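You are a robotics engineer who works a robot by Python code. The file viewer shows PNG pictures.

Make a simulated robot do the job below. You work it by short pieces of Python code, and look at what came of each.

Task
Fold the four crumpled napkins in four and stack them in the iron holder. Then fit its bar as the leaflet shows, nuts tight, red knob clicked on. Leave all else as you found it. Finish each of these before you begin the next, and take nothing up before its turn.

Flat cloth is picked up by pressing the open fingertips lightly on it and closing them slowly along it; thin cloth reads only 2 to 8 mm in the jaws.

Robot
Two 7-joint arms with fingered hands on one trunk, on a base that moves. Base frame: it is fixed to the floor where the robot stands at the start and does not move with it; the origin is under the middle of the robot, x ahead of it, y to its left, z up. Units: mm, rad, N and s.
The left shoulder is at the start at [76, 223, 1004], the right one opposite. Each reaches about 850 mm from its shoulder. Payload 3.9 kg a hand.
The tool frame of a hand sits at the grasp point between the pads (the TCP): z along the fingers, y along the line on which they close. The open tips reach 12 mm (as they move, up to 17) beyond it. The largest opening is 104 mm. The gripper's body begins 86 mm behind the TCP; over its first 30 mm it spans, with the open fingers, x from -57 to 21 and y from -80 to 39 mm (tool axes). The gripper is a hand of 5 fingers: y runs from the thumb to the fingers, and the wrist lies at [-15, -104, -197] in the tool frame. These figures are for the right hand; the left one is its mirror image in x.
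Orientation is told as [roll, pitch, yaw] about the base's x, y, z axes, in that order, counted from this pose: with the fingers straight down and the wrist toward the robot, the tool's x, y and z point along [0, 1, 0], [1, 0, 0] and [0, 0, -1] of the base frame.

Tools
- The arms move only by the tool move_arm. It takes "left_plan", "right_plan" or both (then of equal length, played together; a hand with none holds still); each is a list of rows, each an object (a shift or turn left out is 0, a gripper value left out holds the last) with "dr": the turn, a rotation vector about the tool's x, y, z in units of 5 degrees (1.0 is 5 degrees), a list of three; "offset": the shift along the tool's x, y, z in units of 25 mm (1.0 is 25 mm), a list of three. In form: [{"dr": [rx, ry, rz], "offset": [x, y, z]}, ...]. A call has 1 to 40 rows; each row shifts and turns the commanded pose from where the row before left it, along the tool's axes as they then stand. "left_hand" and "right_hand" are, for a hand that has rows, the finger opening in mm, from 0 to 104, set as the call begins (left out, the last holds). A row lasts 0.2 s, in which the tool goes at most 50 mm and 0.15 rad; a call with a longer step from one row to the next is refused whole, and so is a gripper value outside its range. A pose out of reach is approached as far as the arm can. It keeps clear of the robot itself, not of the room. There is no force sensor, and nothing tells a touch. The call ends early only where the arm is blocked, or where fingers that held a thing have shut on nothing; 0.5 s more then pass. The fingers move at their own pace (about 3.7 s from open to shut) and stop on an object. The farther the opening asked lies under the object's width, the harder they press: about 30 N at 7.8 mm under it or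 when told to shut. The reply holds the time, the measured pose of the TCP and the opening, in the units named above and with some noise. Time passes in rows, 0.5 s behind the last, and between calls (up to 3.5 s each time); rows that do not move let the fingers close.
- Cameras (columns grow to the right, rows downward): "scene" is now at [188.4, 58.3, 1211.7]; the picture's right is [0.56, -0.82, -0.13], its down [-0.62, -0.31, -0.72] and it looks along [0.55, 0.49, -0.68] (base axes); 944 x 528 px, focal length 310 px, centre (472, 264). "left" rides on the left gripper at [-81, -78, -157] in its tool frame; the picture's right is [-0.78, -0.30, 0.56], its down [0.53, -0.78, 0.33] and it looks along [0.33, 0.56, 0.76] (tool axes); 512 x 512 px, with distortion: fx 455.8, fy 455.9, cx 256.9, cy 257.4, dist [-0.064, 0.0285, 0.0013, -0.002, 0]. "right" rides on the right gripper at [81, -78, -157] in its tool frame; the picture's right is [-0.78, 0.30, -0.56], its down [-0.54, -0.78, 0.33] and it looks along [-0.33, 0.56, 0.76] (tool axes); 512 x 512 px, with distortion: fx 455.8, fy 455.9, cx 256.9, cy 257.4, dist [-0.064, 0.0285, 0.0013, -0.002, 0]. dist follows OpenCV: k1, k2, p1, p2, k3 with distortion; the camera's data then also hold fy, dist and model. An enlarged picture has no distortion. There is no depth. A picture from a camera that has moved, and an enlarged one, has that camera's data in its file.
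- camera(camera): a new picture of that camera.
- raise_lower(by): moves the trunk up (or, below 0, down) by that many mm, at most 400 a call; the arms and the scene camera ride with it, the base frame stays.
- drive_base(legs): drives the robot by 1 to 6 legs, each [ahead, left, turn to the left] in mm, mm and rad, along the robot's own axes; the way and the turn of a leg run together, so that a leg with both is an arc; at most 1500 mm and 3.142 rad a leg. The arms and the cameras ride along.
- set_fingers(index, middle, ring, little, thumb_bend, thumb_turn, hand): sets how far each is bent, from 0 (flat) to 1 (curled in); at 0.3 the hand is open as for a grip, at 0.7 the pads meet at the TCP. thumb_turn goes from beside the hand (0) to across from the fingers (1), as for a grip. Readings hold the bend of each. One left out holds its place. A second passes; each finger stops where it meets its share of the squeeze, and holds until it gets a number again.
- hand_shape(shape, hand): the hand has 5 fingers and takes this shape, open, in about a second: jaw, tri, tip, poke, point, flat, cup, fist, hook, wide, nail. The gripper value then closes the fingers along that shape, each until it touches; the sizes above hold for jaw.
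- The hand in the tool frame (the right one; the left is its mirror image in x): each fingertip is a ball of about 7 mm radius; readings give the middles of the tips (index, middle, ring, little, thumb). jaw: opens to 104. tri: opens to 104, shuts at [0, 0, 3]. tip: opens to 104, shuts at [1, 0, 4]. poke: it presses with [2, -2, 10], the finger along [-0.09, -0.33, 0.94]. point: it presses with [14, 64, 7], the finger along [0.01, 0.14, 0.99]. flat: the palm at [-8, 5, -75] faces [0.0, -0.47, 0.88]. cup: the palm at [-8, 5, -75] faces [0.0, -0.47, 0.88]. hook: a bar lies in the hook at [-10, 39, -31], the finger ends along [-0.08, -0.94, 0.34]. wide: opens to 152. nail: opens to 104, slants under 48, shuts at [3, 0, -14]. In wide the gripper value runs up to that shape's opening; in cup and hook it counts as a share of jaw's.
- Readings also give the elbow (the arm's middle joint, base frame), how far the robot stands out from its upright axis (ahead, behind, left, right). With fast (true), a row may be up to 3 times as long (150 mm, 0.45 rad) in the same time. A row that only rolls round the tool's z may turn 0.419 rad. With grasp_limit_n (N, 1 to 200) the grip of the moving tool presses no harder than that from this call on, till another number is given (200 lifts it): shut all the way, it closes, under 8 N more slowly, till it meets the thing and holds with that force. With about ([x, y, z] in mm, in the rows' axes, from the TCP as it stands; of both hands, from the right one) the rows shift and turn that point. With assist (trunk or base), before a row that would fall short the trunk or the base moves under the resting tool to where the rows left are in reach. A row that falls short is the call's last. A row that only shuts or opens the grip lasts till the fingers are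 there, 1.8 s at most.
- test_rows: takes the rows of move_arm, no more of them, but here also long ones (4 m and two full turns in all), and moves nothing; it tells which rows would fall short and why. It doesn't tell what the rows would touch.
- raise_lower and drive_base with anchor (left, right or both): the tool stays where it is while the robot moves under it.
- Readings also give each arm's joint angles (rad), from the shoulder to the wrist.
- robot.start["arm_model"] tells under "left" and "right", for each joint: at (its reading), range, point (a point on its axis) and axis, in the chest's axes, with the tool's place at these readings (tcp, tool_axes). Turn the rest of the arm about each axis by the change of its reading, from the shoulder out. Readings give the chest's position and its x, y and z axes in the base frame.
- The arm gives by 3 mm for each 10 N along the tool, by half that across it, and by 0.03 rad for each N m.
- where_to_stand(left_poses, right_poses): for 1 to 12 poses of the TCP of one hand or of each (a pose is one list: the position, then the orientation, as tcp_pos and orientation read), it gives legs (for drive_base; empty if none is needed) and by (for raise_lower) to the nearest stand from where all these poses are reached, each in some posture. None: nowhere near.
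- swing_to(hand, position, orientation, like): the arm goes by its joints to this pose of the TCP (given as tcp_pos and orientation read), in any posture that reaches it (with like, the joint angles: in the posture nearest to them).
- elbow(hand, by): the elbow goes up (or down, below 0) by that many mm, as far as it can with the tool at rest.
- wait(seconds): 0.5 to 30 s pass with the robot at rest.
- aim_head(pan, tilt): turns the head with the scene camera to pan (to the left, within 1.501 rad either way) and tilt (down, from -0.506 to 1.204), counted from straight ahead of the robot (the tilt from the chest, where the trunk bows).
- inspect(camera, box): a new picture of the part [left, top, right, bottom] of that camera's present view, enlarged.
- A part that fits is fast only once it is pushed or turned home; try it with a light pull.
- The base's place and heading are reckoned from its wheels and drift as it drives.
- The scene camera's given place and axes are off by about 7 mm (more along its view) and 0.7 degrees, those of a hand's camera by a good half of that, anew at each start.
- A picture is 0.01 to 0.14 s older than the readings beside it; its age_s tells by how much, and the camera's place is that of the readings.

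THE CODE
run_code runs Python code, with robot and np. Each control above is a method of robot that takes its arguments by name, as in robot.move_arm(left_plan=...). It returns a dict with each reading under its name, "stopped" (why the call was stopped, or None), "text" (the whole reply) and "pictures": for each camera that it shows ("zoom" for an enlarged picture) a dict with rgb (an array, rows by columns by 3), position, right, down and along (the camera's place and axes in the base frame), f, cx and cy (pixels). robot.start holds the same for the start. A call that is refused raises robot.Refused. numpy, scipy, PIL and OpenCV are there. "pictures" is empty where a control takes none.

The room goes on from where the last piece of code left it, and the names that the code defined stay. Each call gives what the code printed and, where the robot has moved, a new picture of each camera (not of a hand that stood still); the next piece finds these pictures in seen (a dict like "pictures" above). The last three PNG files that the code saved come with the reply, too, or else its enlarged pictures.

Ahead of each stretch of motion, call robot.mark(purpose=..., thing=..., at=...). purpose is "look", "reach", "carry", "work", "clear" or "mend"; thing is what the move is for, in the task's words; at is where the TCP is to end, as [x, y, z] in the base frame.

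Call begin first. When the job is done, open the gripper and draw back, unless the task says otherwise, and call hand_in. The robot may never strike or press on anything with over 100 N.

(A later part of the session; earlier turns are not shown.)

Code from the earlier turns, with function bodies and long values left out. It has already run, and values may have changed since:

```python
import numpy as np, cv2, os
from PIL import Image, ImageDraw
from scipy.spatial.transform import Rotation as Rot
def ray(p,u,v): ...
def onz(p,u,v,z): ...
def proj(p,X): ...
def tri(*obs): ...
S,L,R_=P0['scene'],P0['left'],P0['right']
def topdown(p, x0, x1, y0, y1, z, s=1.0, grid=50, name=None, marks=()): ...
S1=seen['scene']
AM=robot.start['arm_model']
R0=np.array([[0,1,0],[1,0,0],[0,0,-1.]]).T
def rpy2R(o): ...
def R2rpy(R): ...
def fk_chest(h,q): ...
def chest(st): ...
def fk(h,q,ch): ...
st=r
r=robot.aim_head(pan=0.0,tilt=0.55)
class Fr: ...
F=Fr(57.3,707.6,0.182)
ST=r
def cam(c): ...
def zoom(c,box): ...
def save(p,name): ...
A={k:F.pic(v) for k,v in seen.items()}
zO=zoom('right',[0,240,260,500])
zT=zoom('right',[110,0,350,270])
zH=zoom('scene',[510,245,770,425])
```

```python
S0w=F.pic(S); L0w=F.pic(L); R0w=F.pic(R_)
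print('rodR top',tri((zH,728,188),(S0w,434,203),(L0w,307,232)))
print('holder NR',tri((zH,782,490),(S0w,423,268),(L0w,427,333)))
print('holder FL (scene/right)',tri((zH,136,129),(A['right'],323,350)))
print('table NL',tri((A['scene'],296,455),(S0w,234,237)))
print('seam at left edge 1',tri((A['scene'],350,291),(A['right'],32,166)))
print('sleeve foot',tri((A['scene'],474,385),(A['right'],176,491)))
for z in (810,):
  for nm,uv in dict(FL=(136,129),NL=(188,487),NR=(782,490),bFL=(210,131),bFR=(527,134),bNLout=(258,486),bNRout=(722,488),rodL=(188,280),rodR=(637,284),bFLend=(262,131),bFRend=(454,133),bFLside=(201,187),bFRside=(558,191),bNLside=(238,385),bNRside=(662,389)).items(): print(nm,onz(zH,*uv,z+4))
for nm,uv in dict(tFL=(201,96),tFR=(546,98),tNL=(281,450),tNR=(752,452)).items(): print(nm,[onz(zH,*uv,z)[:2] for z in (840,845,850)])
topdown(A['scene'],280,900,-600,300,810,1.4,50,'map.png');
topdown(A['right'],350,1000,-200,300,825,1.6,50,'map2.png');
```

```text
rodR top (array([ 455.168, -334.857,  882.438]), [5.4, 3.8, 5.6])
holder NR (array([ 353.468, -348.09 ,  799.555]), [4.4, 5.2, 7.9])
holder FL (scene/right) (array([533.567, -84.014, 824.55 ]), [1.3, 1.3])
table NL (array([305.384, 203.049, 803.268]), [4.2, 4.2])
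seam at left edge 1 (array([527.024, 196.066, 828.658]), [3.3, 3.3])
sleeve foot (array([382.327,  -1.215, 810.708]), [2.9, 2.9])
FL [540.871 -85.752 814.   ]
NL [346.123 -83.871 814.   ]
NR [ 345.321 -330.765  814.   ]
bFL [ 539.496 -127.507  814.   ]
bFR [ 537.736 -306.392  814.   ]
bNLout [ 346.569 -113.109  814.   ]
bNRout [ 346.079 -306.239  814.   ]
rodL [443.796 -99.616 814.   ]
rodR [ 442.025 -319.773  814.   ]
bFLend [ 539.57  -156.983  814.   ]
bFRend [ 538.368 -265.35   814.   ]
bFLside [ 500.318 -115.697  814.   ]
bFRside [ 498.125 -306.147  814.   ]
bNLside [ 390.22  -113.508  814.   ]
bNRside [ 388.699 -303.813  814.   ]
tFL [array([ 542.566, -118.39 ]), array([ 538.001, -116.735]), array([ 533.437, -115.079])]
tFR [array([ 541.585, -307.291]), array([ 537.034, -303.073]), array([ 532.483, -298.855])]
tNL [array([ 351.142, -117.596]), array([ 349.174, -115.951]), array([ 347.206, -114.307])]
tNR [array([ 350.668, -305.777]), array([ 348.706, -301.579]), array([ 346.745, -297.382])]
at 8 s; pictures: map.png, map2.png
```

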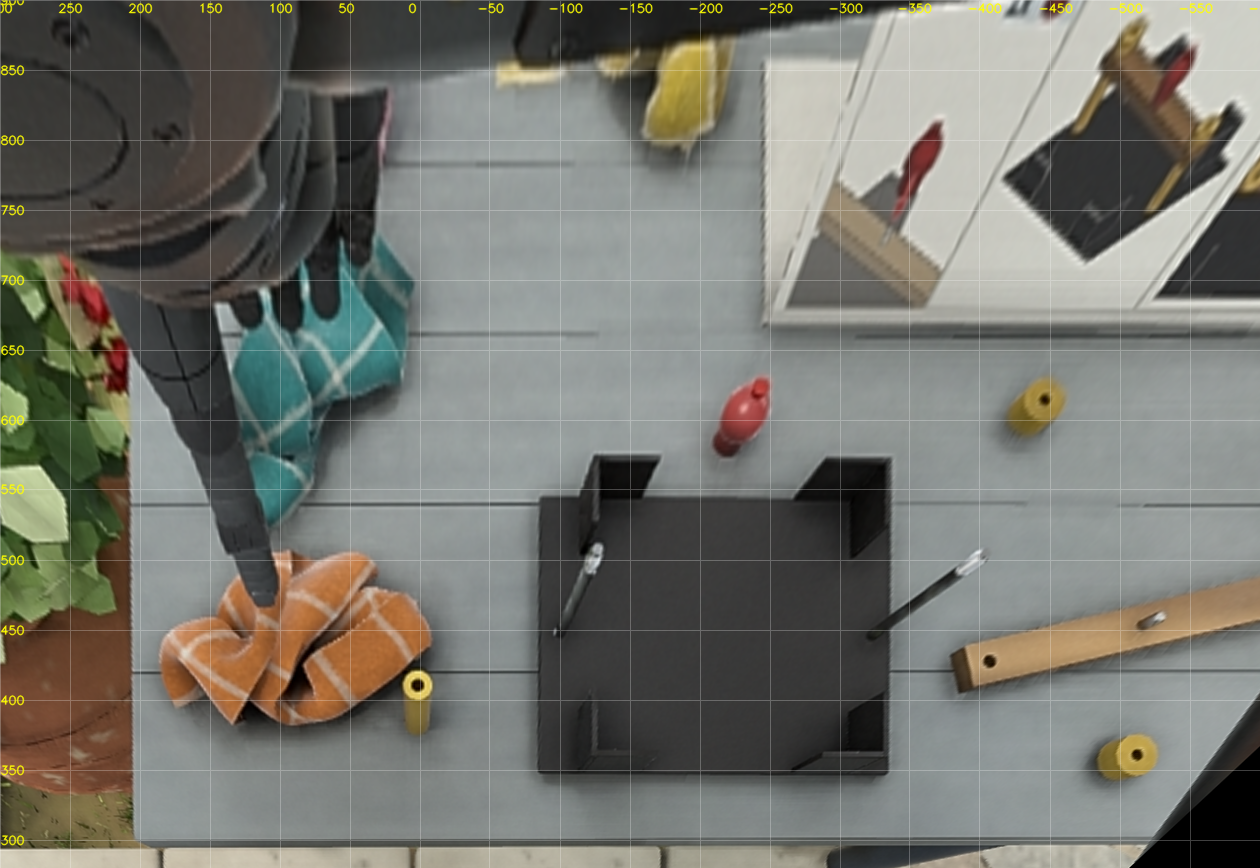

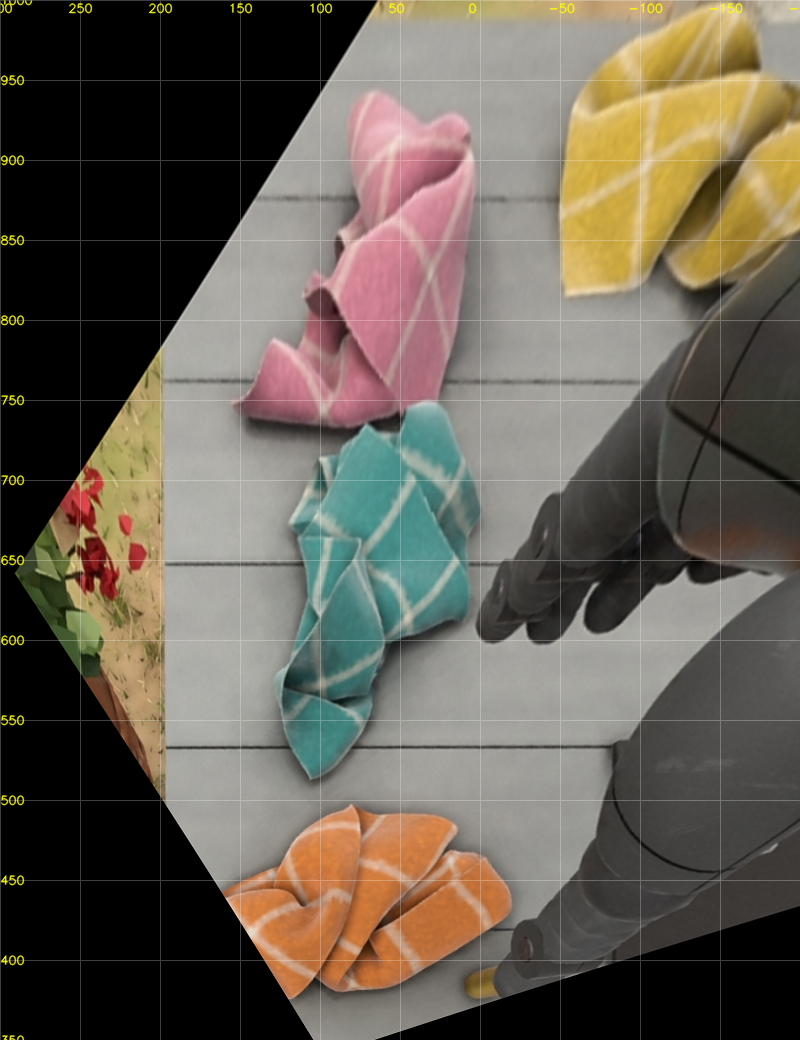

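```python
import time
from scipy.optimize import least_squares
def chW(st):
    c,C=chest(st); return F.toW(c),F.R.T@C
CH=chW(ST); print(CH)
def ik(h,p,R,ch,q0,w=0.02):
    rg=np.array(AM[h]['range']); q0=np.clip(np.array(q0,float),rg[:,0]+.01,rg[:,1]-.01)
    def f(q):
        P,RR,pts,_=fk(h,q,ch)
        return np.r_[(P-p)/100,Rot.from_matrix(RR@R.T).as_rotvec()*2,w*(q-q0)]
    s=least_squares(f,q0,bounds=(rg[:,0],rg[:,1]))
    P,RR,pts,_=fk(h,s.x,ch)
    return s.x,np.linalg.norm(P-p),np.linalg.norm(Rot.from_matrix(RR@R.T).as_rotvec()),pts
for h,sg in(('right',-1),('left',1)):
  for p,o in [([560,140,815],[0,0,0]),([560,140,815],[0,-.45,0]),([560,140,815],[0,-.45,-.5]),([560,140,1130],[0,-.45,0]),([560,140,1130],[0,-1.2,0]),([715,140,960],[0,-.45,0]),([450,60,1250],[0,-1.2,-.5]),([820,100,820],[0,-.6,0])]:
    p=np.array(p,float)*[1,sg,1]; o=np.array(o)*[sg,1,sg]
    q,e,er,pts=ik(h,p,rpy2R(o),CH,ST[h+'_joint angles'])
    print(h,p,o,q.round(2),round(e,1),round(er,3),'elbow',pts[3].round(),'wrist',pts[5].round())
```

```text
(array([  38.905,    3.11 , 1012.3  ]), array([[ 0.972,  0.001,  0.234],
       [-0.001,  1.   ,  0.002],
       [-0.234, -0.002,  0.972]]))
right [ 560. -140.  815.] [0 0 0] [ 2.    0.74 -1.78  1.96 -2.1   1.25 -1.8 ] 0.0 0.0 elbow [ 328. -428. 1048.] wrist [ 456. -155. 1012.]
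right [ 560. -140.  815.] [-0.   -0.45 -0.  ] [ 1.95  0.78 -1.94  2.22 -2.79  1.33 -1.38] 0.0 0.0 elbow [ 320. -440. 1031.] wrist [ 380. -155.  947.]
right [ 560. -140.  815.] [-0.   -0.45  0.5 ] [ 1.81  1.05 -1.77  2.14 -2.67  0.65 -1.95] 0.0 0.0 elbow [ 257. -496. 1000.] wrist [ 409. -239.  947.]
right [ 560. -140. 1130.] [-0.   -0.45 -0.  ] [ 2.43  0.72 -1.46  1.88 -1.97  1.48 -1.98] 0.0 0.0 elbow [ 286. -423. 1156.] wrist [ 380. -155. 1262.]
right [ 560. -140. 1130.] [-0.  -1.2 -0. ] [ 2.97  0.52 -2.45  2.32 -2.86  1.35 -0.87] 1.7 0.022 elbow [ 206. -375. 1264.] wrist [ 337. -150. 1109.]
right [ 715. -140.  960.] [-0.   -0.45 -0.  ] [ 2.12  0.6  -1.76  1.58 -2.32  1.03 -1.88] 0.0 0.0 elbow [ 345. -391. 1088.] wrist [ 535. -155. 1092.]
right [ 450.  -60. 1250.] [-0.  -1.2  0.5] [ 2.33  0.89 -1.19  2.31 -2.48  1.07 -1.76] 0.0 0.0 elbow [ 263. -465. 1122.] wrist [ 263. -179. 1224.]
right [ 820. -100.  820.] [-0.  -0.6 -0. ] [ 1.82  0.29 -1.9   1.07 -2.78  0.72 -1.52] 0.0 0.0 elbow [ 395. -299. 1003.] wrist [ 622. -115.  924.]
left [560. 140. 815.] [0 0 0] [-0.75  2.57  0.86  1.96  1.18 -0.92  1.54] 0.0 0.0 elbow [ 320.  390. 1148.] wrist [ 456.  155. 1012.]
left [560. 140. 815.] [ 0.   -0.45  0.  ] [-0.92  2.49  0.87  2.22  0.38 -1.24  2.01] 0.0 0.0 elbow [ 328.  411. 1102.] wrist [380. 155. 947.]
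left [560. 140. 815.] [ 0.   -0.45 -0.5 ] [-0.59  2.57  0.35  2.14  2.83  0.58 -0.62] 0.1 0.001 elbow [ 294.  396. 1179.] wrist [409. 240. 947.]
left [ 560.  140. 1130.] [ 0.   -0.45  0.  ] [-0.12  2.57  0.91  1.88  1.48 -0.97  1.3 ] 0.0 0.0 elbow [ 188.  389. 1265.] wrist [ 380.  155. 1262.]
left [ 560.  140. 1130.] [ 0.  -1.2  0. ] [-0.4   2.44  0.94  2.32  0.2  -1.42  2.02] 0.0 0.0 elbow [ 241.  423. 1206.] wrist [ 338.  155. 1104.]
left [715. 140. 960.] [ 0.   -0.45  0.  ] [-0.92  2.57  1.24  1.58  0.86 -0.96  1.34] 0.1 0.0 elbow [ 340.  386. 1113.] wrist [ 535.  155. 1092.]
left [ 450.   60. 1250.] [ 0.  -1.2 -0.5] [-0.18  2.25  1.25  2.31  0.56 -0.83  1.8 ] 0.0 0.001 elbow [ 171.  467. 1202.] wrist [ 263.  179. 1224.]
left [820. 100. 820.] [ 0.  -0.6  0. ] [-1.15  2.57  1.08  1.44  0.23 -0.57  1.84] 75.4 0.174 elbow [ 358.  387. 1047.] wrist [573. 200. 945.]
at 8 s; pictures: none, as the robot has not moved
```

```python
rng=np.random.default_rng(0)
def jac(h,q,ch):
    P,R,pts,axs=fk(h,q,ch)
    return P,R,pts,np.vstack([np.cross(axs,P-pts).T,axs.T])
def ikf(h,p,R,ch,q0,it=60,null=0.0):
    rg=np.array(AM[h]['range']); q=np.array(q0,float); mid=rg.mean(1); half=(rg[:,1]-rg[:,0])/2
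    for i in range(it):
        P,RR,pts,J=jac(h,q,ch)
        e=np.r_[(p-P)/300,Rot.from_matrix(R@RR.T).as_rotvec()]; J=J.copy(); J[:3]/=300
        if np.linalg.norm(e)<1e-4 and (null==0 or i>25): break
        Ji=J.T@np.linalg.inv(J@J.T+1e-3*np.eye(6))
        dq=Ji@e
        if null and i<it-10:
            u=(q-mid)/half; dq+=(np.eye(7)-np.linalg.pinv(J)@J)@(-null*u**5)
        dq*=min(1,0.4/max(1e-9,np.abs(dq).max()))
        q=np.clip(q+dq,rg[:,0],rg[:,1])
    P,RR,pts,J=jac(h,q,ch)
    return q,np.linalg.norm(P-p),np.linalg.norm(Rot.from_matrix(RR@R.T).as_rotvec()),pts
def margin(h,q):
    rg=np.array(AM[h]['range']); return np.minimum(q-rg[:,0],rg[:,1]-q).min()
def survey(h,p,o,ch,n=25,top=6):
    rg=np.array(AM[h]['range']); out=[]
    R=rpy2R(o) if np.size(o)==3 else o
    for i in range(n):
        q,e,er,pts=ikf(h,np.array(p,float),R,ch,rng.uniform(rg[:,0],rg[:,1]),null=0.3)
        if e<1 and er<.01 and all(np.abs(q-a[0]).max()>.6 for a in out): out.append((q,pts))
    out.sort(key=lambda a:-margin(h,a[0]))
    print(h,p,o)
    for q,pts in out[:top]: print('   ',q.round(2),'m%.2f'%margin(h,q),'elb',pts[3].round())
CH2=(CH[0]+[0,0,120],CH[1])
t=time.time()
for p,o in [([560,-140,815],[0,0,0]),([560,-140,815],[0,-.45,0]),([560,-140,1130],[0,-.45,0]),([500,-60,1250],[0,-.9,.5])]:
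    survey('right',p,o,CH2)
survey('left',[560,140,815],[0,-.45,0],CH2)
print(time.time()-t)
```

```text
right [560, -140, 815] [0, 0, 0]
    [ 1.56  0.73 -1.63  1.89  0.69 -1.23  1.35] m0.62 elb [ 327. -425. 1061.]
    [ 1.57  0.73 -1.63  1.89 -2.45  1.22 -1.79] m0.42 elb [ 327. -425. 1062.]
    [ 0.81  0.39 -0.6   1.89  0.28 -1.6   0.66] m0.40 elb [ 256. -337.  874.]
right [560, -140, 815] [0, -0.45, 0]
    [ 0.35  0.12 -0.32  2.07 -0.22 -1.11  0.38] m0.45 elb [ 134. -256.  802.]
    [ 0.76  0.65 -0.94  2.07 -0.14 -1.24  1.12] m0.45 elb [ 222. -408.  896.]
right [560, -140, 1130] [0, -0.45, 0]
    [ 2.28  0.8  -1.63  2.13 -2.21  1.39 -1.74] m0.38 elb [ 292. -444. 1234.]
    [ 1.84  0.73 -1.11  2.13  0.78 -1.66  1.18] m0.35 elb [ 331. -429. 1142.]
    [-0.46  2.43  1.04  2.13 -2.11  1.12 -1.55] m0.13 elb [ 250. -423. 1317.]
    [ 1.35  0.28 -0.45  2.13  0.29 -2.    0.58] m0.00 elb [ 368. -306. 1000.]
right [500, -60, 1250] [0, -0.9, 0.5]
    [ 2.12  0.89 -1.24  2.3  -2.4   1.05 -1.9 ] m0.21 elb [ 283. -465. 1199.]
    [-0.48  2.24  1.3   2.3   0.67 -0.82  1.57] m0.21 elb [ 224. -467. 1284.]
    [ 1.63  0.62 -0.64  2.3   0.71 -1.37  0.86] m0.21 elb [ 348. -404. 1091.]
left [560, 140, 815] [0, -0.45, 0]
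    [ 0.41  0.26 -0.43  2.06 -0.22 -1.14  0.55] m0.45 elb [150. 299. 813.]
    [ 0.95  0.73 -1.18  2.07 -0.11 -1.27  1.31] m0.45 elb [250. 429. 935.]
2.0880045890808105
at 8 s; pictures: none, as the robot has not moved
```

```python
robot.mark(purpose='reach',thing='napkins (working height)',at=[471,848,1104])
r=robot.raise_lower(by=130); ST=r
print(r['text']); CH=chW(ST); print(CH)
for h in('left','right'): print(h,F.toW(ST[h+'_tcp_pos']),fk(h,ST[h+'_joint angles'],CH)[2][1])
```

```text
time_s: 10.1
left_tcp_pos: [399.5, 1234.4, 1160.6]
left_orientation: [-0.004, 0.005, 0.18]
left_width: 103.7
left_shape: jaw
left_bend: [0.3, 0.3, 0.3, 0.3, 0.3, 0.97]
left_fingertips: [[-5.5, 58.0, 3.2], [10.9, 58.6, 4.6], [28.4, 59.7, -0.3], [42.7, 57.0, -18.5], [0.6, -59.2, 2.1]]
left_joint angles: [0.096, 1.95, 0.311, 1.719, 1.848, -1.211, 0.267]
left_elbow: [4.0, 1233.0, 1274.0]
right_tcp_pos: [470.8, 848.4, 1102.8]
right_orientation: [-0.003, 0.005, 0.183]
right_width: 103.7
right_shape: jaw
right_bend: [0.3, 0.3, 0.3, 0.3, 0.3, 0.97]
right_fingertips: [[6.1, 58.8, 2.6], [-11.1, 59.0, 3.7], [-28.3, 59.1, -0.9], [-43.5, 57.2, -18.8], [-0.3, -59.1, 2.1]]
right_joint angles: [2.065, 0.164, -1.525, 1.765, -1.77, 1.621, -1.552]
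right_elbow: [422.0, 514.0, 1285.0]
trunk travel left (down, up): [-264.0, 127.0]
robot x, y, heading: [57.3, 707.6, 0.182]
stands out: [510.0, 390.0, 600.0, 300.0]
chest position: [45.7, 709.1, 1148.6]
chest axes: [[0.9818, 0.1799, -0.0613], [-0.1804, 0.9836, -0.0023], [0.0599, 0.0133, 0.9981]]
head pan, tilt: [0.002, 0.552]
(array([ -11.137,    3.575, 1148.6  ]), array([[ 0.998,  0.001,  0.061],
       [-0.001,  1.   ,  0.002],
       [-0.061, -0.002,  0.998]]))
left [ 431.897  456.162 1160.6  ] [  27.311  224.349 1146.665]
right [ 432.155   63.632 1102.8  ] [  27.258 -221.757 1146.635]
at 10 s; pictures: scene, right, left
```

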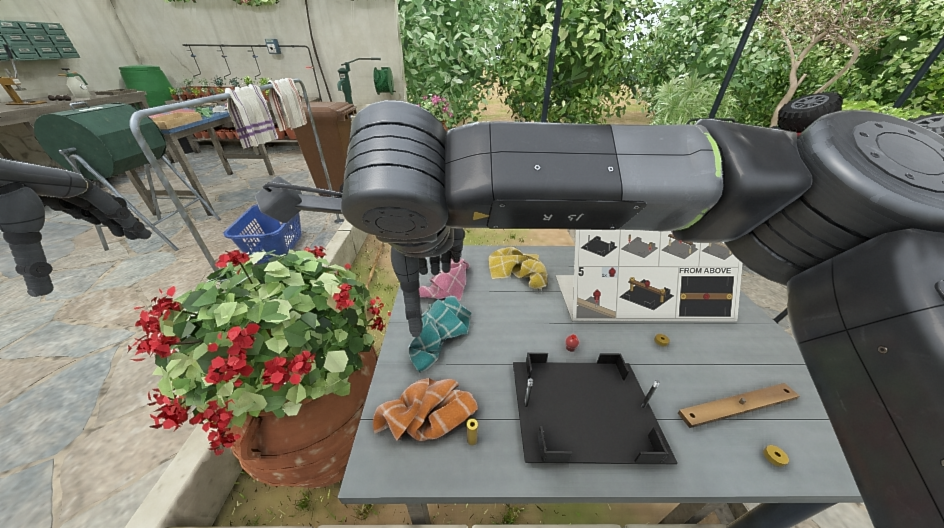

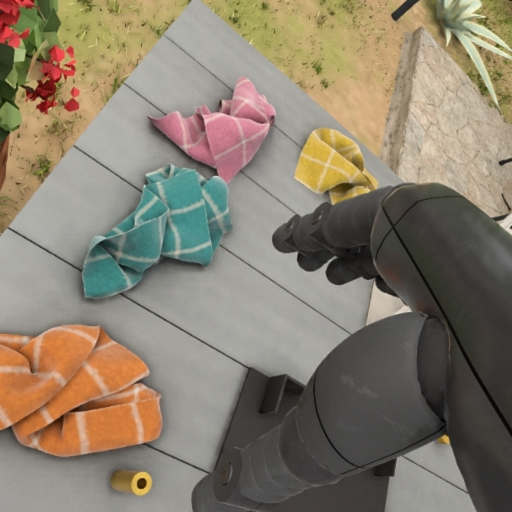

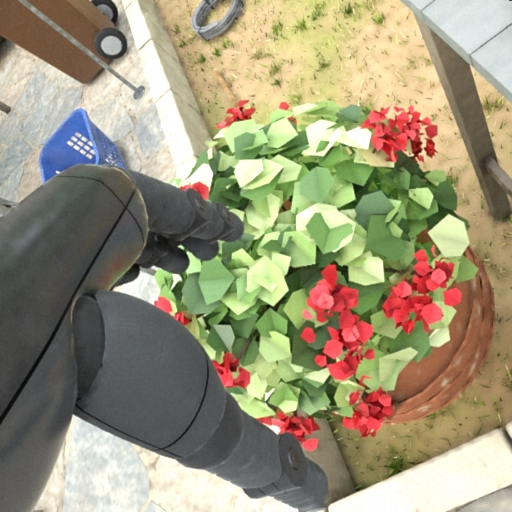

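```python
B={k:F.pic(v) for k,v in seen.items()}
zT2=zoom('scene',[375,285,520,380]); zO2=zoom('scene',[360,365,510,450]); zP2=zoom('scene',[410,235,560,320])
```

```text
at 10 s; pictures: 021_zoom.png, 022_zoom.png, 023_zoom.png
```

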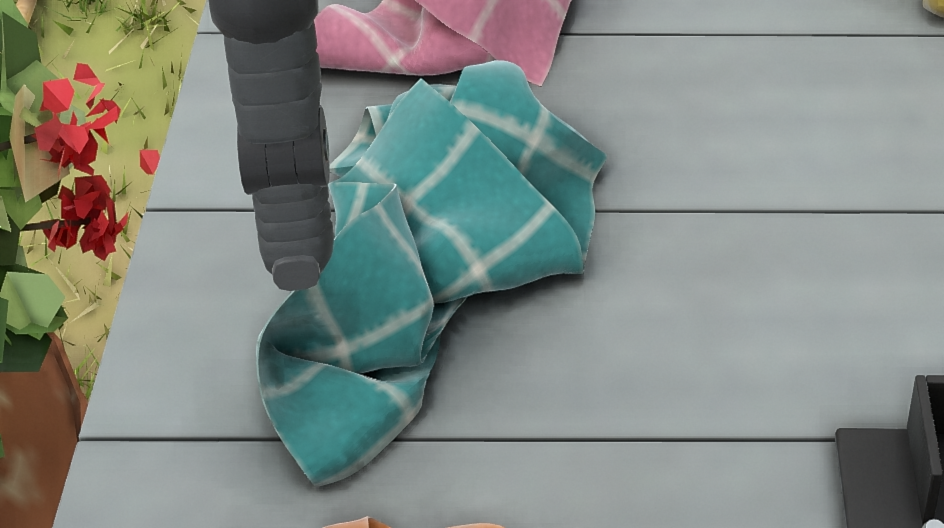

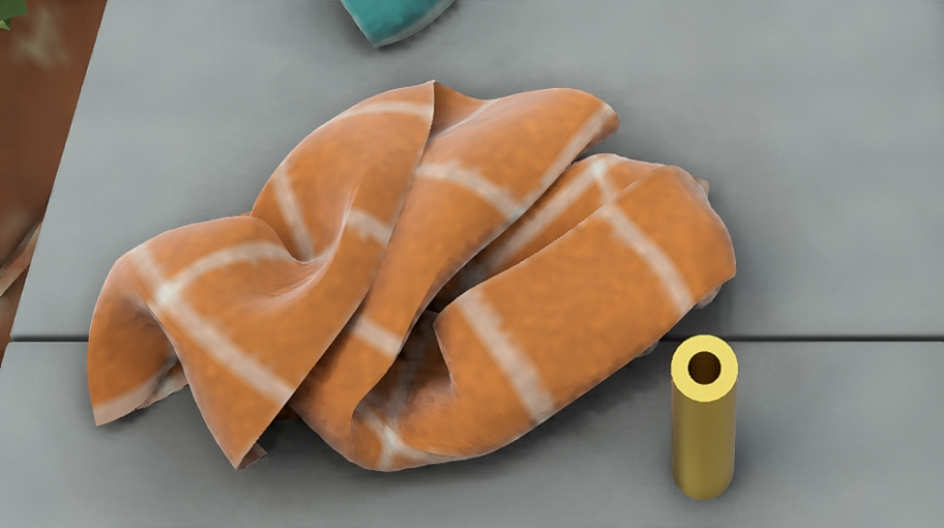

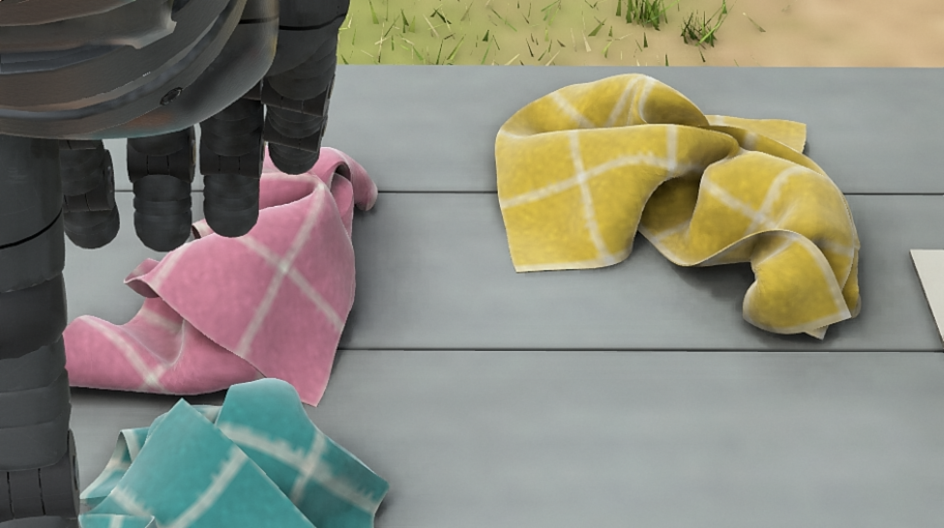

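```python
zT3=zoom('right',[75,145,245,315]); zO3=zoom('right',[0,305,175,480]); zP3=zoom('right',[140,40,390,290])
```

```text
at 10 s; pictures: 024_zoom.png, 025_zoom.png, 026_zoom.png
```

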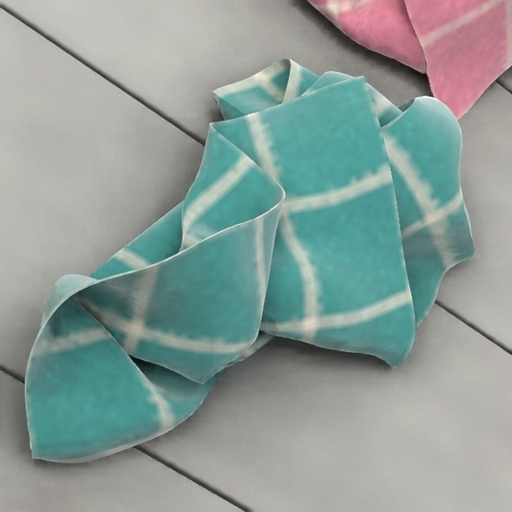

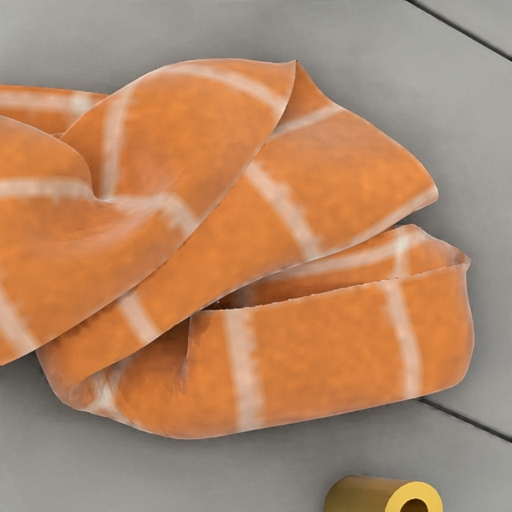

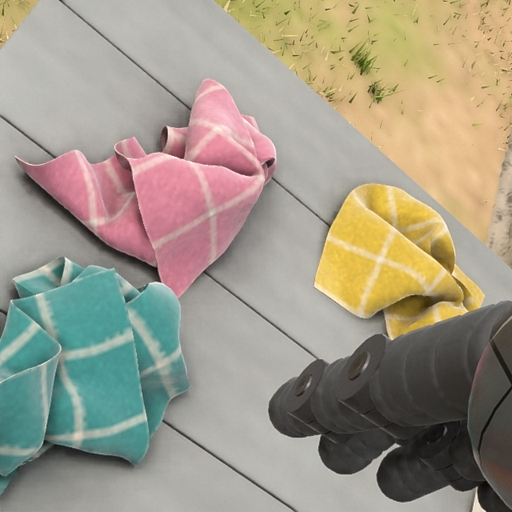

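```python
SIZE={'scene':(944,528),'left':(512,512),'right':(512,512)}
CAL={c:np.zeros(6) for c in SIZE}   # [dx,dy,dz (cam axes, mm), rotvec (cam axes)]
def applycal(q,c=None):
    c=c or q['cam']; raw=q.get('raw') or {k:np.array(q[k],float) for k in('position','right','down','along')}
    M=np.stack([raw['right'],raw['down'],raw['along']],1); U,_,Vt=np.linalg.svd(M); M=U@Vt
    q=dict(q); q['raw']=raw; q['cam']=c
    q['position']=raw['position']+M@CAL[c][:3]
    M2=M@Rot.from_rotvec(CAL[c][3:]).as_matrix()
    q['right'],q['down'],q['along']=M2.T
    return q
def cam(c): return applycal(F.pic(robot.camera(camera=c)['pictures'][c]),c)
def zoom(c,box): return applycal(F.pic(robot.inspect(camera=c,box=[int(round(b)) for b in box])['pictures']['zoom']),c)
def hires(c,k=3,box=None):
    W,H=SIZE[c]; box=box or [0,0,W,H]; tw,th=W/k,H/k
    nx=int(np.ceil((box[2]-box[0])/tw/0.92-.08)); ny=int(np.ceil((box[3]-box[1])/th/0.92-.08))
    xs=np.linspace(box[0],box[2]-tw,nx) if nx>1 else [min(max(0,(box[0]+box[2]-tw)/2),W-tw)]
    ys=np.linspace(box[1],box[3]-th,ny) if ny>1 else [min(max(0,(box[1]+box[3]-th)/2),H-th)]
    T=[zoom(c,[x,y,x+tw,y+th]) for y in ys for x in xs]
    f=float(np.mean([t['f'] for t in T]))
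    x0=min((0-t['cx'])/t['f'] for t in T); x1=max((t['rgb'].shape[1]-t['cx'])/t['f'] for t in T)
    y0=min((0-t['cy'])/t['f'] for t in T); y1=max((t['rgb'].shape[0]-t['cy'])/t['f'] for t in T)
    OW,OH=int((x1-x0)*f),int((y1-y0)*f); out=np.zeros((OH,OW,3),np.uint8); cx,cy=-x0*f,-y0*f
    for t in T:
        s=f/t['f']; M=np.array([[s,0,cx-s*t['cx']],[0,s,cy-s*t['cy']]])
        w=cv2.warpAffine(t['rgb'],M,(OW,OH),flags=cv2.INTER_LINEAR,borderMode=cv2.BORDER_REPLICATE); m=cv2.warpAffine(np.ones(t['rgb'].shape[:2],np.uint8),M,(OW,OH),flags=cv2.INTER_NEAREST)>0
        out[m]=w[m]
    raw={k_:np.mean([t['raw'][k_] for t in T],0) for k_ in T[0]['raw']}
    return applycal(dict(rgb=out,f=f,cx=cx,cy=cy,raw=raw,cam=c,**raw))
t=time.time()
VIEWS=[applycal(A[c],c) for c in SIZE]+[applycal(zO,'right'),applycal(zT,'right'),applycal(zH,'scene')]
hS=hires('scene',3); print(time.time()-t,hS['rgb'].shape)
hR=hires('right',2); hL=hires('left',2); print(time.time()-t,hR['rgb'].shape)
VIEWS+=[hS,hR,hL]
print({a:b for a,b in zT3.items() if a!='rgb'})
save(hR,'a.png'); save(hS['rgb'][250:1584,900:2700],'b.png')
```

```text
29.10592532157898 (1583, 2830, 3)
49.95064997673035 (1032, 1031, 3)
{'position': array([ 354.891,  145.468, 1260.3  ]), 'right': array([ 0.3  , -0.773,  0.559]), 'down': array([-0.778, -0.537, -0.325]), 'along': array([ 0.552, -0.338, -0.763]), 'f': 1356.9, 'cx': 547.4, 'cy': 339.2, 'age_s': 0.046}
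at 10 s; pictures: a.png, b.png
```

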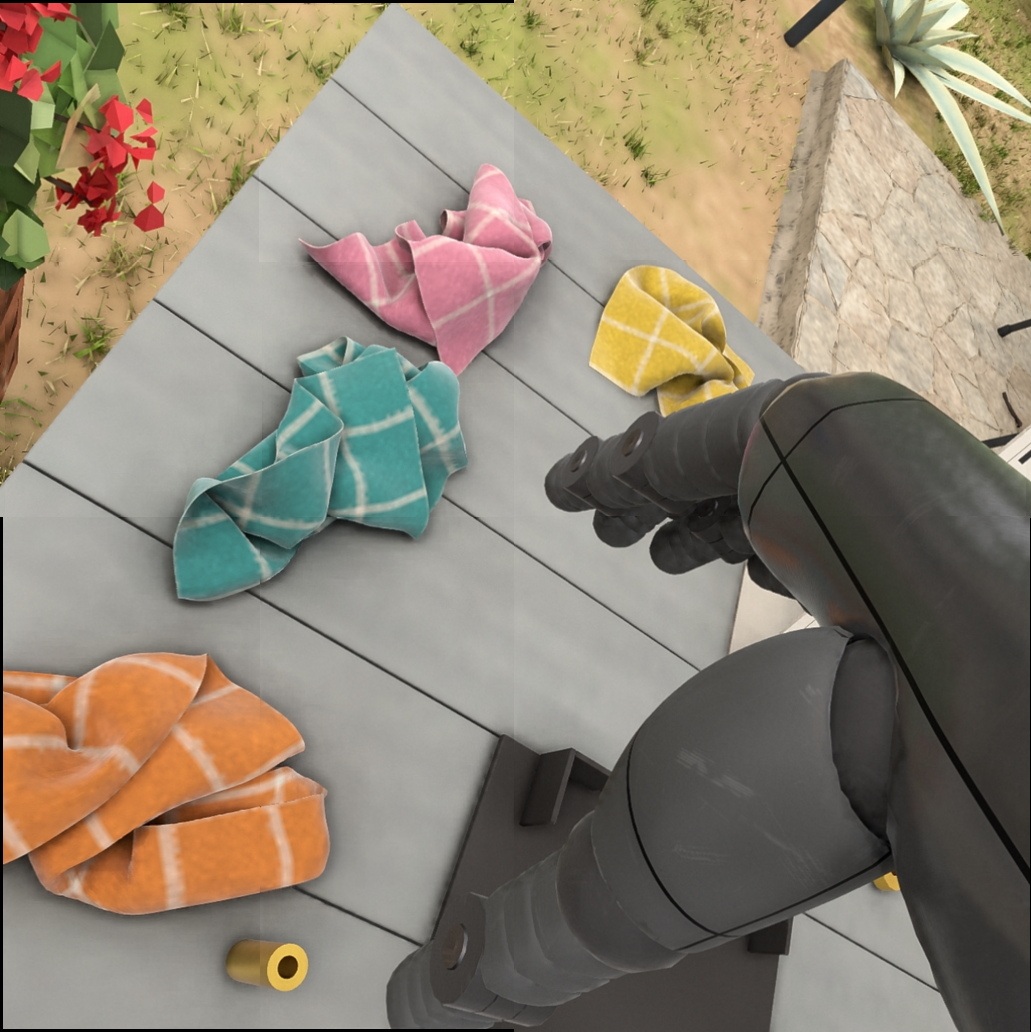

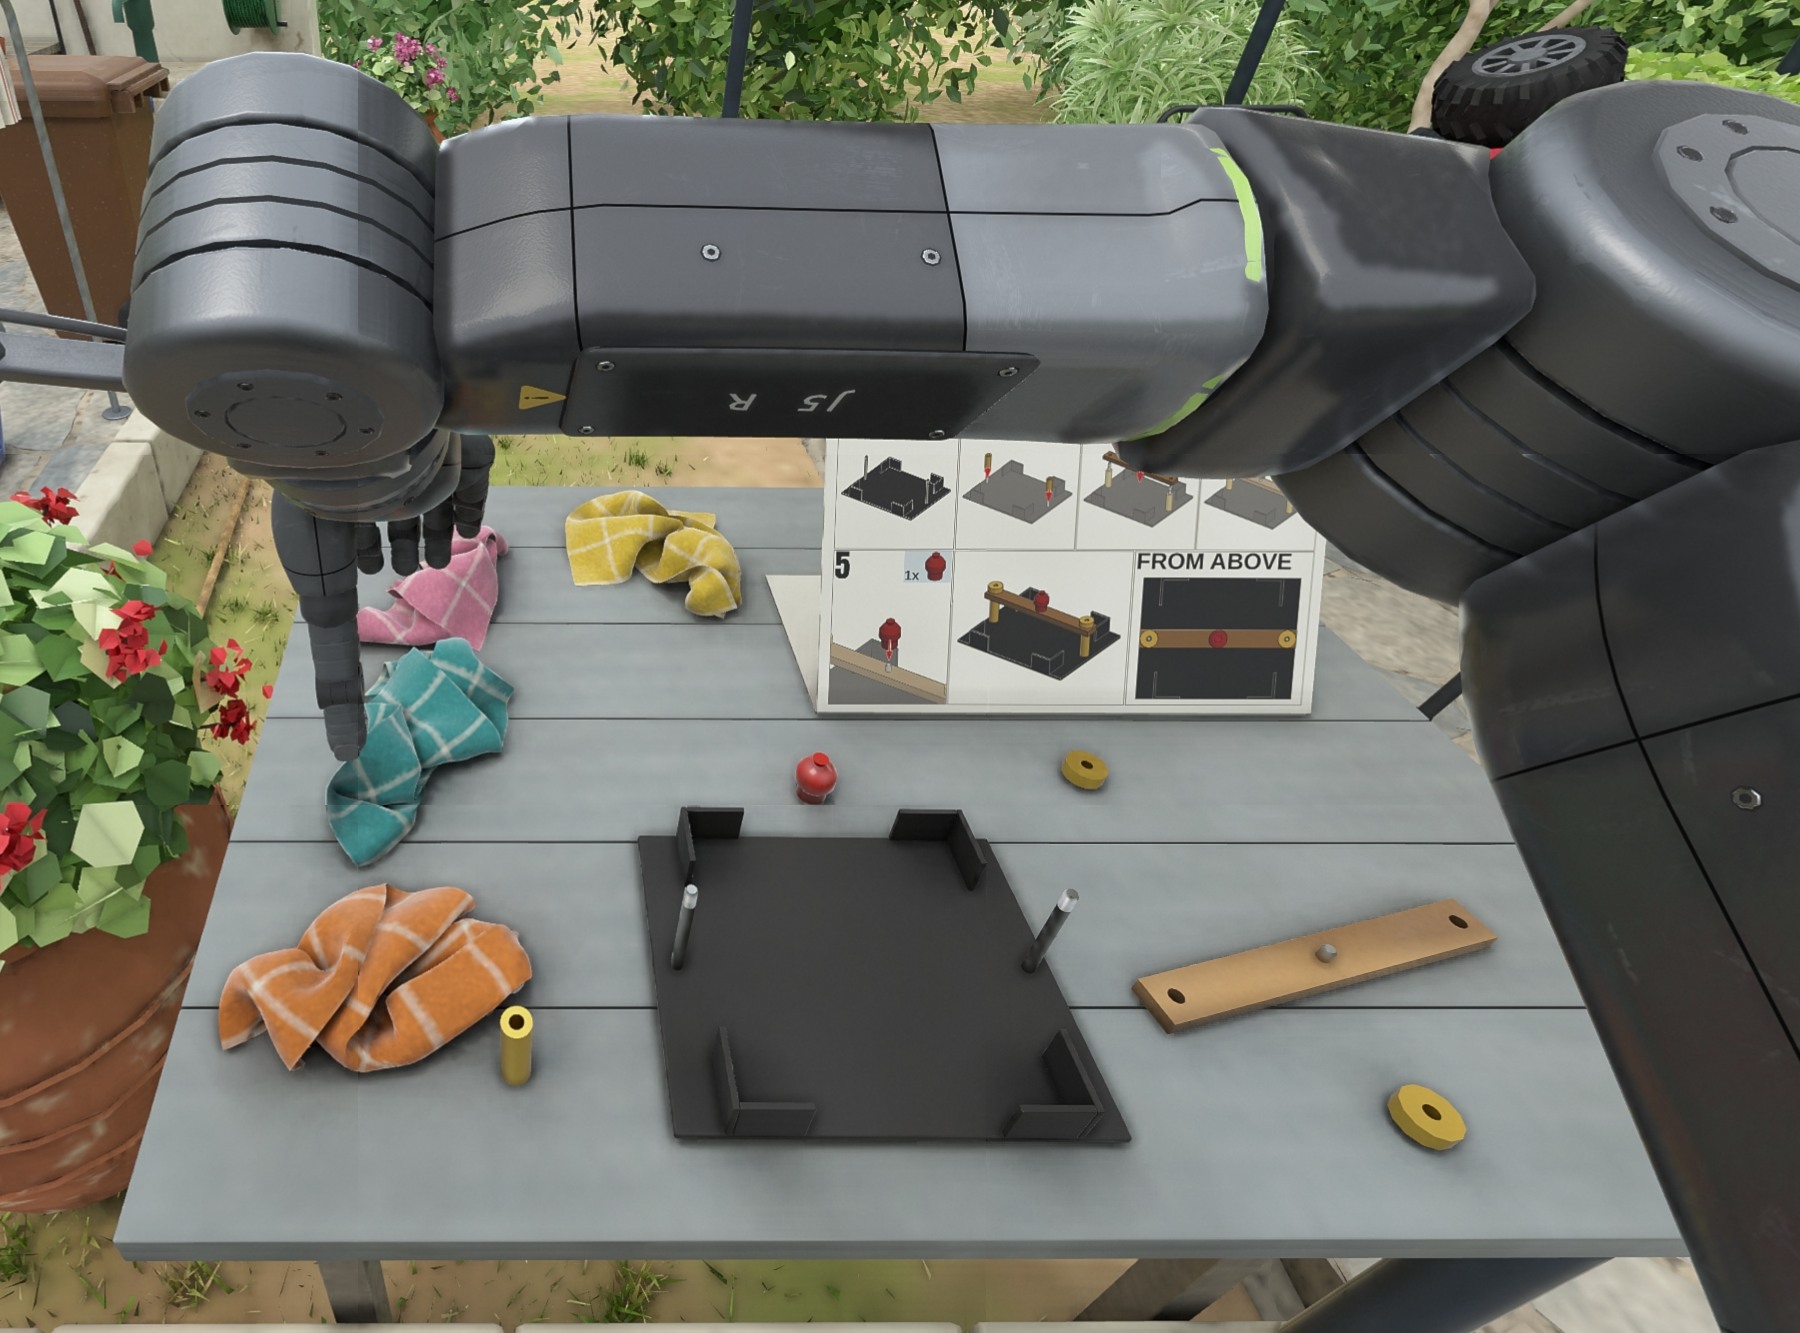

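```python
from scipy.spatial.transform import Slerp
from scipy.interpolate import PchipInterpolator, CubicSpline
def meas(h,st=None):
    st=st or ST
    return F.toW(st[h+'_tcp_pos']), F.R.T@rpy2R(st[h+'_orientation'])
def toBpose(p,R): return [float(v) for v in F.toB(p)],[float(v) for v in R2rpy(F.R@R)]
def tips(h,st=None):
    st=st or ST; p,R=meas(h,st); return p+np.array(st[h+'_fingertips'])@R.T
def mark(purpose,thing,at): robot.mark(purpose=purpose,thing=thing,at=[round(float(v),1) for v in F.toB(at)])
def upd(r):
    global ST,CH
    ST=r; CH=chW(r)
    if r.get('stopped'): print('STOPPED:',r['stopped'])
    return r
def show(hs=('left','right')):
    for h in hs:
        p,R=meas(h); e=p-CMD[h][0]; er=Rot.from_matrix(R@CMD[h][1].T).as_rotvec()
        print(h,'p',p.round(1),'rpy',R2rpy(R).round(3),'err',e.round(1),er.round(3),'w',ST[h+'_width'],'q',np.round(ST[h+'_joint angles'],2),'elb',F.toW(ST[h+'_elbow']).round())
CMD={h:meas(h) for h in('left','right')}
for h,p,o in [('right',[450,-230,1020],[0.3,-0.1,1.0]),('right',[450,-200,1020],[0.7,0,0.3]),('left',[500,130,930],[0,0,-0.15]),('left',[520,105,815],[0,0,-0.15]),('left',[520,105,815],[-.3,0,-0.15]),('left',[520,40,1260],[-0.8,0,0]),('left',[520,40,1260],[-0.5,-0.6,0]),('right',[520,-20,970],[1.5,0,0]),('right',[520,-20,970],[1.2,0,0]),('right',[560,-140,1120],[.7,0,0]),('right',[560,-140,820],[.5,0,0]),('right',[715,-140,960],[.5,-.5,0])]:
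    survey(h,p,o,CH,n=30,top=3)
```

```text
right [450, -230, 1020] [0.3, -0.1, 1.0]
    [ 1.55  1.14 -1.33  1.7   2.14 -1.19 -0.42] m0.73 elb [ 181. -512. 1140.]
    [ 1.07  0.97 -0.62  1.7   1.85 -1.47 -0.29] m0.54 elb [ 199. -486. 1057.]
    [ 1.9   1.14 -1.78  1.7  -0.84  1.06  2.62] m0.39 elb [ 176. -512. 1183.]
right [450, -200, 1020] [0.7, 0, 0.3]
    [ 1.59  1.28 -1.47  1.94  1.98 -0.79  0.44] m0.58 elb [ 139. -530. 1144.]
    [ 0.71  0.92 -0.26  1.94  1.57 -1.33  0.56] m0.58 elb [ 165. -480.  997.]
    [ 0.75  1.   -0.37  1.94 -1.52  1.23 -2.58] m0.42 elb [ 158. -494. 1018.]
left [500, 130, 930] [0, 0, -0.15]
    [ 1.56  0.77 -1.55  1.99 -2.21  1.27 -1.98] m0.52 elb [ 276.  438. 1130.]
    [ 1.12  0.67 -1.    1.99  0.75 -1.55  0.91] m0.46 elb [ 267.  414. 1026.]
    [-1.    2.54  0.85  1.99  1.07 -0.83  1.48] m0.02 elb [ 277.  396. 1273.]
left [520, 105, 815] [0, 0, -0.15]
    [ 1.32  0.64 -1.6   1.8   0.67 -1.13  1.22] m0.71 elb [ 289.  404. 1063.]
    [ 0.62  0.32 -0.62  1.8   0.28 -1.49  0.53] m0.51 elb [209. 315. 889.]
    [ 1.36  0.64 -1.65  1.8  -2.46  1.11 -1.9 ] m0.40 elb [ 292.  404. 1072.]
left [520, 105, 815] [-0.3, 0, -0.15]
    [ 1.28  0.77 -1.57  1.78  0.81 -0.81  1.21] m0.73 elb [ 261.  438. 1060.]
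    [ 0.54  0.36 -0.45  1.78  0.54 -1.33  0.51] m0.68 elb [186. 331. 880.]
    [ 1.24  0.77 -1.52  1.78 -2.33  0.83 -1.96] m0.53 elb [ 258.  438. 1052.]
left [520, 40, 1260] [-0.8, 0, 0]
    [ 2.11  0.71 -1.46  1.65 -1.43  1.   -1.79] m0.86 elb [ 259.  423. 1268.]
    [ 1.77  0.61 -0.96  1.65  1.45 -1.31  1.35] m0.70 elb [ 301.  398. 1196.]
    [-0.74  2.46  1.26  1.65  1.98 -0.76  1.26] m0.11 elb [ 221.  417. 1328.]
left [520, 40, 1260] [-0.5, -0.6, 0]
    [ 1.6   0.55 -0.84  2.    0.77 -1.39  1.24] m0.51 elb [ 314.  384. 1150.]
    [ 2.14  0.74 -1.52  2.   -2.21  1.01 -1.55] m0.51 elb [ 251.  430. 1271.]
    [-0.6   2.47  1.13  2.   -2.19  0.73 -1.29] m0.10 elb [ 198.  415. 1352.]
right [520, -20, 970] [1.5, 0, 0]
    [ 0.99  0.82 -1.29  1.78 -1.92 -0.05 -1.72] m0.73 elb [ 222. -447. 1009.]
    [ 1.02  0.82 -1.32  1.78  1.35  0.06  1.3 ] m0.73 elb [ 224. -448. 1014.]
    [ 0.95  0.81 -1.23  1.78  0.67  0.02  1.95] m0.73 elb [ 218. -445. 1001.]
right [520, -20, 970] [1.2, 0, 0]
    [ 0.8   0.71 -0.85  1.87 -2.08  0.54 -1.85] m0.64 elb [ 211. -424.  965.]
    [ 1.11  0.83 -1.28  1.87  0.9  -0.31  1.66] m0.64 elb [ 233. -451. 1034.]
    [ 0.48  0.22 -0.22  1.87  0.96 -1.07  0.85] m0.62 elb [ 175. -288.  861.]
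right [560, -140, 1120] [0.7, 0, 0]
    [ 1.51  0.87 -1.03  1.7  -1.68  1.11 -2.1 ] m0.82 elb [ 252. -460. 1129.]
    [ 1.81  0.93 -1.45  1.7   1.63 -0.9   1.05] m0.82 elb [ 235. -473. 1186.]
    [ 1.28  0.72 -0.66  1.7   1.29 -1.34  1.  ] m0.67 elb [ 271. -430. 1075.]
right [560, -140, 820] [0.5, 0, 0]
    [ 1.26  0.84 -1.56  1.65  0.95 -0.58  1.23] m0.87 elb [ 245. -452. 1063.]
    [ 0.51  0.28 -0.21  1.65  0.62 -1.26  0.44] m0.69 elb [ 182. -309.  871.]
    [ 1.31  0.84 -1.62  1.65 -2.19  0.56 -1.88] m0.67 elb [ 249. -452. 1071.]
right [715, -140, 960] [0.5, -0.5, 0]
    [ 1.23  0.64 -1.18  1.31  0.8  -0.42  0.91] m1.04 elb [ 283. -402. 1048.]
    [ 1.54  0.67 -1.72  1.31  0.51 -0.25  1.57] m0.85 elb [ 295. -409. 1120.]
    [ 0.84  0.17 -0.15  1.31  0.63 -0.87  0.11] m0.57 elb [ 269. -273.  931.]
at 10 s; pictures: none, as the robot has not moved
```

```python
def trace_swing(h,q1,n=10):
    q0=np.array(ST[h+'_joint angles'])
    for s in np.linspace(0,1,n+1):
        P,R,pts,_=fk(h,q0+(q1-q0)*s,CH); print('  %.1f'%s,P.round(),'wr',pts[5].round(),'elb',pts[3].round())
qR,e,er,_=ikf('right',np.array([450,-200,1020.]),rpy2R([0.7,0,0.3]),CH,[1.3,1.15,-1.05,1.94,1.8,-1.0,0.5]); print(qR,e); trace_swing('right',qR)
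qL,e,er,_=ikf('left',np.array([480,190,980.]),rpy2R([-0.2,0,-0.15]),CH,[1.3,.75,-1.2,2,.8,-1.3,1.1]); print(qL,e); trace_swing('left',qL)
```

```text
[ 1.223  1.247 -1.035  1.936  1.865 -0.903  0.495] 0.005785351264739766
  0.0 [ 431.   62. 1104.] wr [ 327.   47. 1302.] elb [ 323. -256. 1285.]
  0.1 [ 369.   97. 1093.] wr [ 354.    9. 1298.] elb [ 328. -291. 1258.]
  0.2 [ 327.  125. 1138.] wr [ 378.  -32. 1290.] elb [ 327. -325. 1231.]
  0.3 [ 332.  130. 1214.] wr [ 398.  -75. 1277.] elb [ 320. -358. 1204.]
  0.4 [ 386.  103. 1281.] wr [ 413. -118. 1261.] elb [ 307. -390. 1179.]
  0.5 [ 468.   47. 1307.] wr [ 423. -162. 1242.] elb [ 289. -420. 1156.]
  0.6 [ 545.  -24. 1279.] wr [ 427. -206. 1223.] elb [ 266. -447. 1136.]
  0.7 [ 588.  -95. 1210.] wr [ 425. -248. 1205.] elb [ 238. -472. 1121.]
  0.8 [ 582. -149. 1125.] wr [ 418. -289. 1187.] elb [ 208. -493. 1111.]
  0.9 [ 530. -183. 1054.] wr [ 407. -328. 1173.] elb [ 175. -512. 1107.]
  1.0 [ 450. -200. 1020.] wr [ 391. -363. 1161.] elb [ 142. -527. 1108.]
[ 1.312  1.018 -1.1    2.057  1.144 -1.257  0.923] 0.0009512449615271836
  0.0 [ 430.  454. 1164.] wr [ 326.  469. 1361.] elb [  42.  526. 1274.]
  0.1 [ 422.  471. 1132.] wr [ 319.  490. 1329.] elb [  32.  538. 1244.]
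  0.2 [ 419.  475. 1098.] wr [ 317.  500. 1295.] elb [  29.  546. 1213.]
  0.3 [ 421.  466. 1065.] wr [ 322.  499. 1262.] elb [  34.  551. 1182.]
  0.4 [ 429.  445. 1035.] wr [ 331.  487. 1232.] elb [  46.  552. 1154.]
  0.5 [ 440.  414. 1011.] wr [ 344.  465. 1207.] elb [  64.  550. 1129.]
  0.6 [452. 376. 993.] wr [ 358.  434. 1188.] elb [  87.  545. 1109.]
  0.7 [463. 332. 982.] wr [ 371.  396. 1176.] elb [ 115.  536. 1095.]
  0.8 [473. 285. 977.] wr [ 381.  353. 1170.] elb [ 145.  525. 1088.]
  0.9 [478. 236. 977.] wr [ 386.  306. 1168.] elb [ 177.  511. 1089.]
  1.0 [480. 190. 980.] wr [ 385.  259. 1170.] elb [ 208.  494. 1096.]
at 10 s; pictures: none, as the robot has not moved
```

```python
def swing(h,p,R,like=None):
    R=rpy2R(R) if np.size(R)==3 else R
    pb,ob=toBpose(p,R); kw={} if like is None else dict(like=[float(v) for v in like])
    r=upd(robot.swing_to(hand=h,position=pb,orientation=ob,**kw)); CMD[h]=(np.array(p,float),R); return r
mark('reach','teal napkin (second hand ready)',[450,-200,1020])
swing('right',[450,-200,1020],[0.7,0,0.3],qR)
upd(robot.hand_shape(shape='tip',hand='right'))
mark('reach','teal napkin corner',[480,190,980])
swing('left',[480,190,980],[-0.2,0,-0.15],qL)
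upd(robot.hand_shape(shape='tip',hand='left'))
show(); print(ST['text'])
```

```text
left p [479.7 190.4 980.3] rpy [-0.201 -0.003 -0.149] err [-0.3  0.4  0.3] [-0.001 -0.003  0.001] w 97.9 q [ 1.27  1.02 -1.06  2.06  1.13 -1.27  0.92] elb [ 206.  493. 1092.]
right p [ 450.9 -200.6 1019.8] rpy [0.7   0.003 0.298] err [ 0.9 -0.6 -0.2] [-0.001  0.003 -0.002] w 97.6 q [ 1.19  1.24 -1.    1.94  1.85 -0.92  0.5 ] elb [ 143. -526. 1105.]
time_s: 21.2
left_tcp_pos: [494.6, 981.7, 980.3]
left_orientation: [-0.201, -0.003, 0.033]
left_width: 97.9
left_shape: tip
left_bend: [0.31, 0.92, 0.94, 0.91, 0.3, 0.97]
left_fingertips: [[-0.5, 58.0, 2.4], [9.0, -3.2, -46.5], [25.6, -6.6, -53.5], [37.2, -8.8, -54.2], [0.6, -59.2, 2.1]]
left_joint angles: [1.274, 1.016, -1.056, 2.065, 1.134, -1.272, 0.915]
left_elbow: [171.0, 1230.0, 1092.0]
right_tcp_pos: [537.1, 591.9, 1019.8]
right_orientation: [0.7, 0.003, 0.48]
right_width: 97.6
right_shape: tip
right_bend: [0.31, 0.93, 0.95, 0.96, 0.3, 0.97]
right_fingertips: [[0.2, 58.4, 2.1], [-8.8, -3.5, -46.3], [-25.5, -7.7, -55.1], [-37.0, -9.1, -61.6], [0.3, -60.2, 1.2]]
right_joint angles: [1.192, 1.239, -0.997, 1.936, 1.852, -0.918, 0.503]
right_elbow: [293.0, 216.0, 1105.0]
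trunk travel left (down, up): [-264.0, 127.0]
robot x, y, heading: [57.3, 707.6, 0.182]
stands out: [550.0, 390.0, 570.0, 600.0]
chest position: [45.7, 706.0, 1149.4]
chest axes: [[0.9818, 0.1801, -0.0603], [-0.1804, 0.9836, 0.0003], [0.0593, 0.0106, 0.9982]]
head pan, tilt: [0.002, 0.552]
at 21 s; pictures: scene, right, left
```

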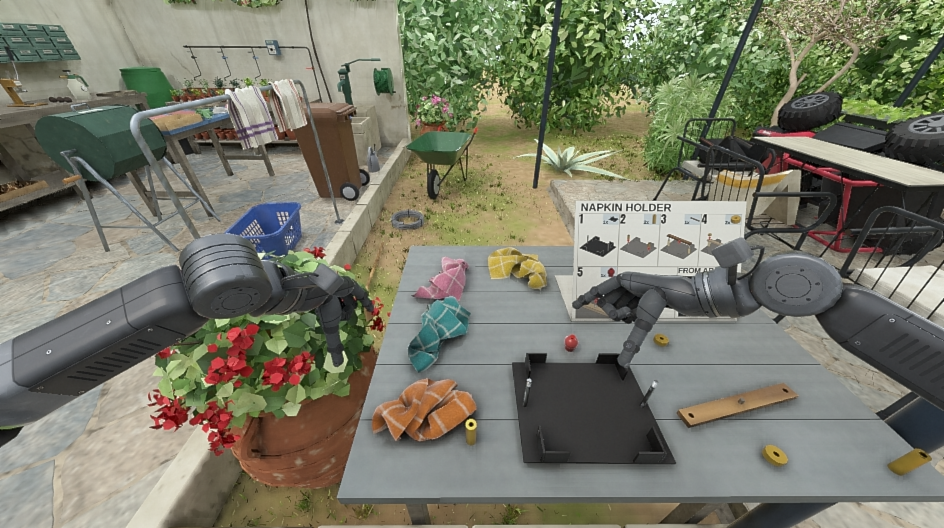

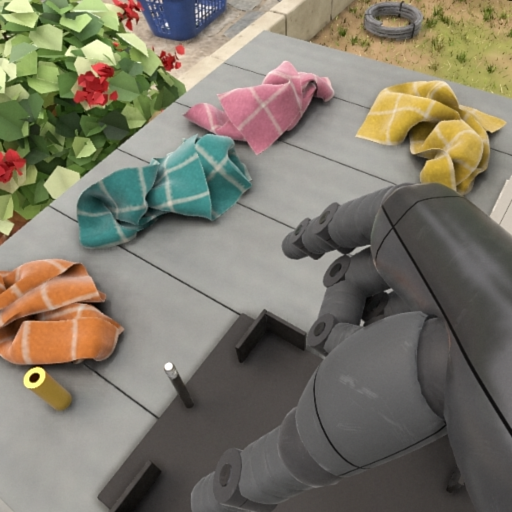

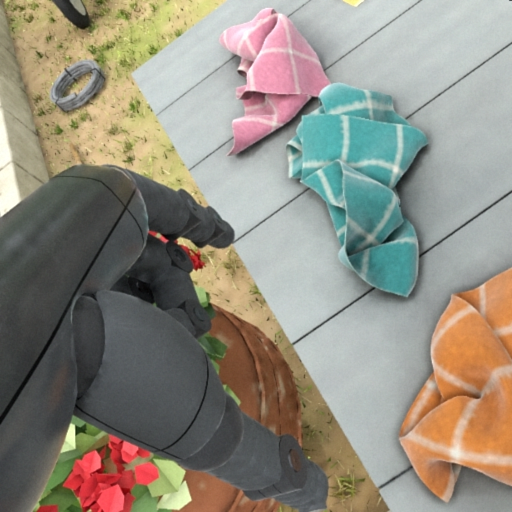

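```python
hS2=hires('scene',3,[300,180,930,528]); hR2=hires('right',2); hL2=hires('left',2)
ST_c=ST
VIEWS+=[hS2,hR2,hL2]
print(hS2['rgb'].shape)
save(hR2,'a.png'); save(hL2,'b.png'); save(hS2,'c.png')
```

```text
(1043, 1888, 3)
at 25 s; pictures: a.png, b.png, c.png
```

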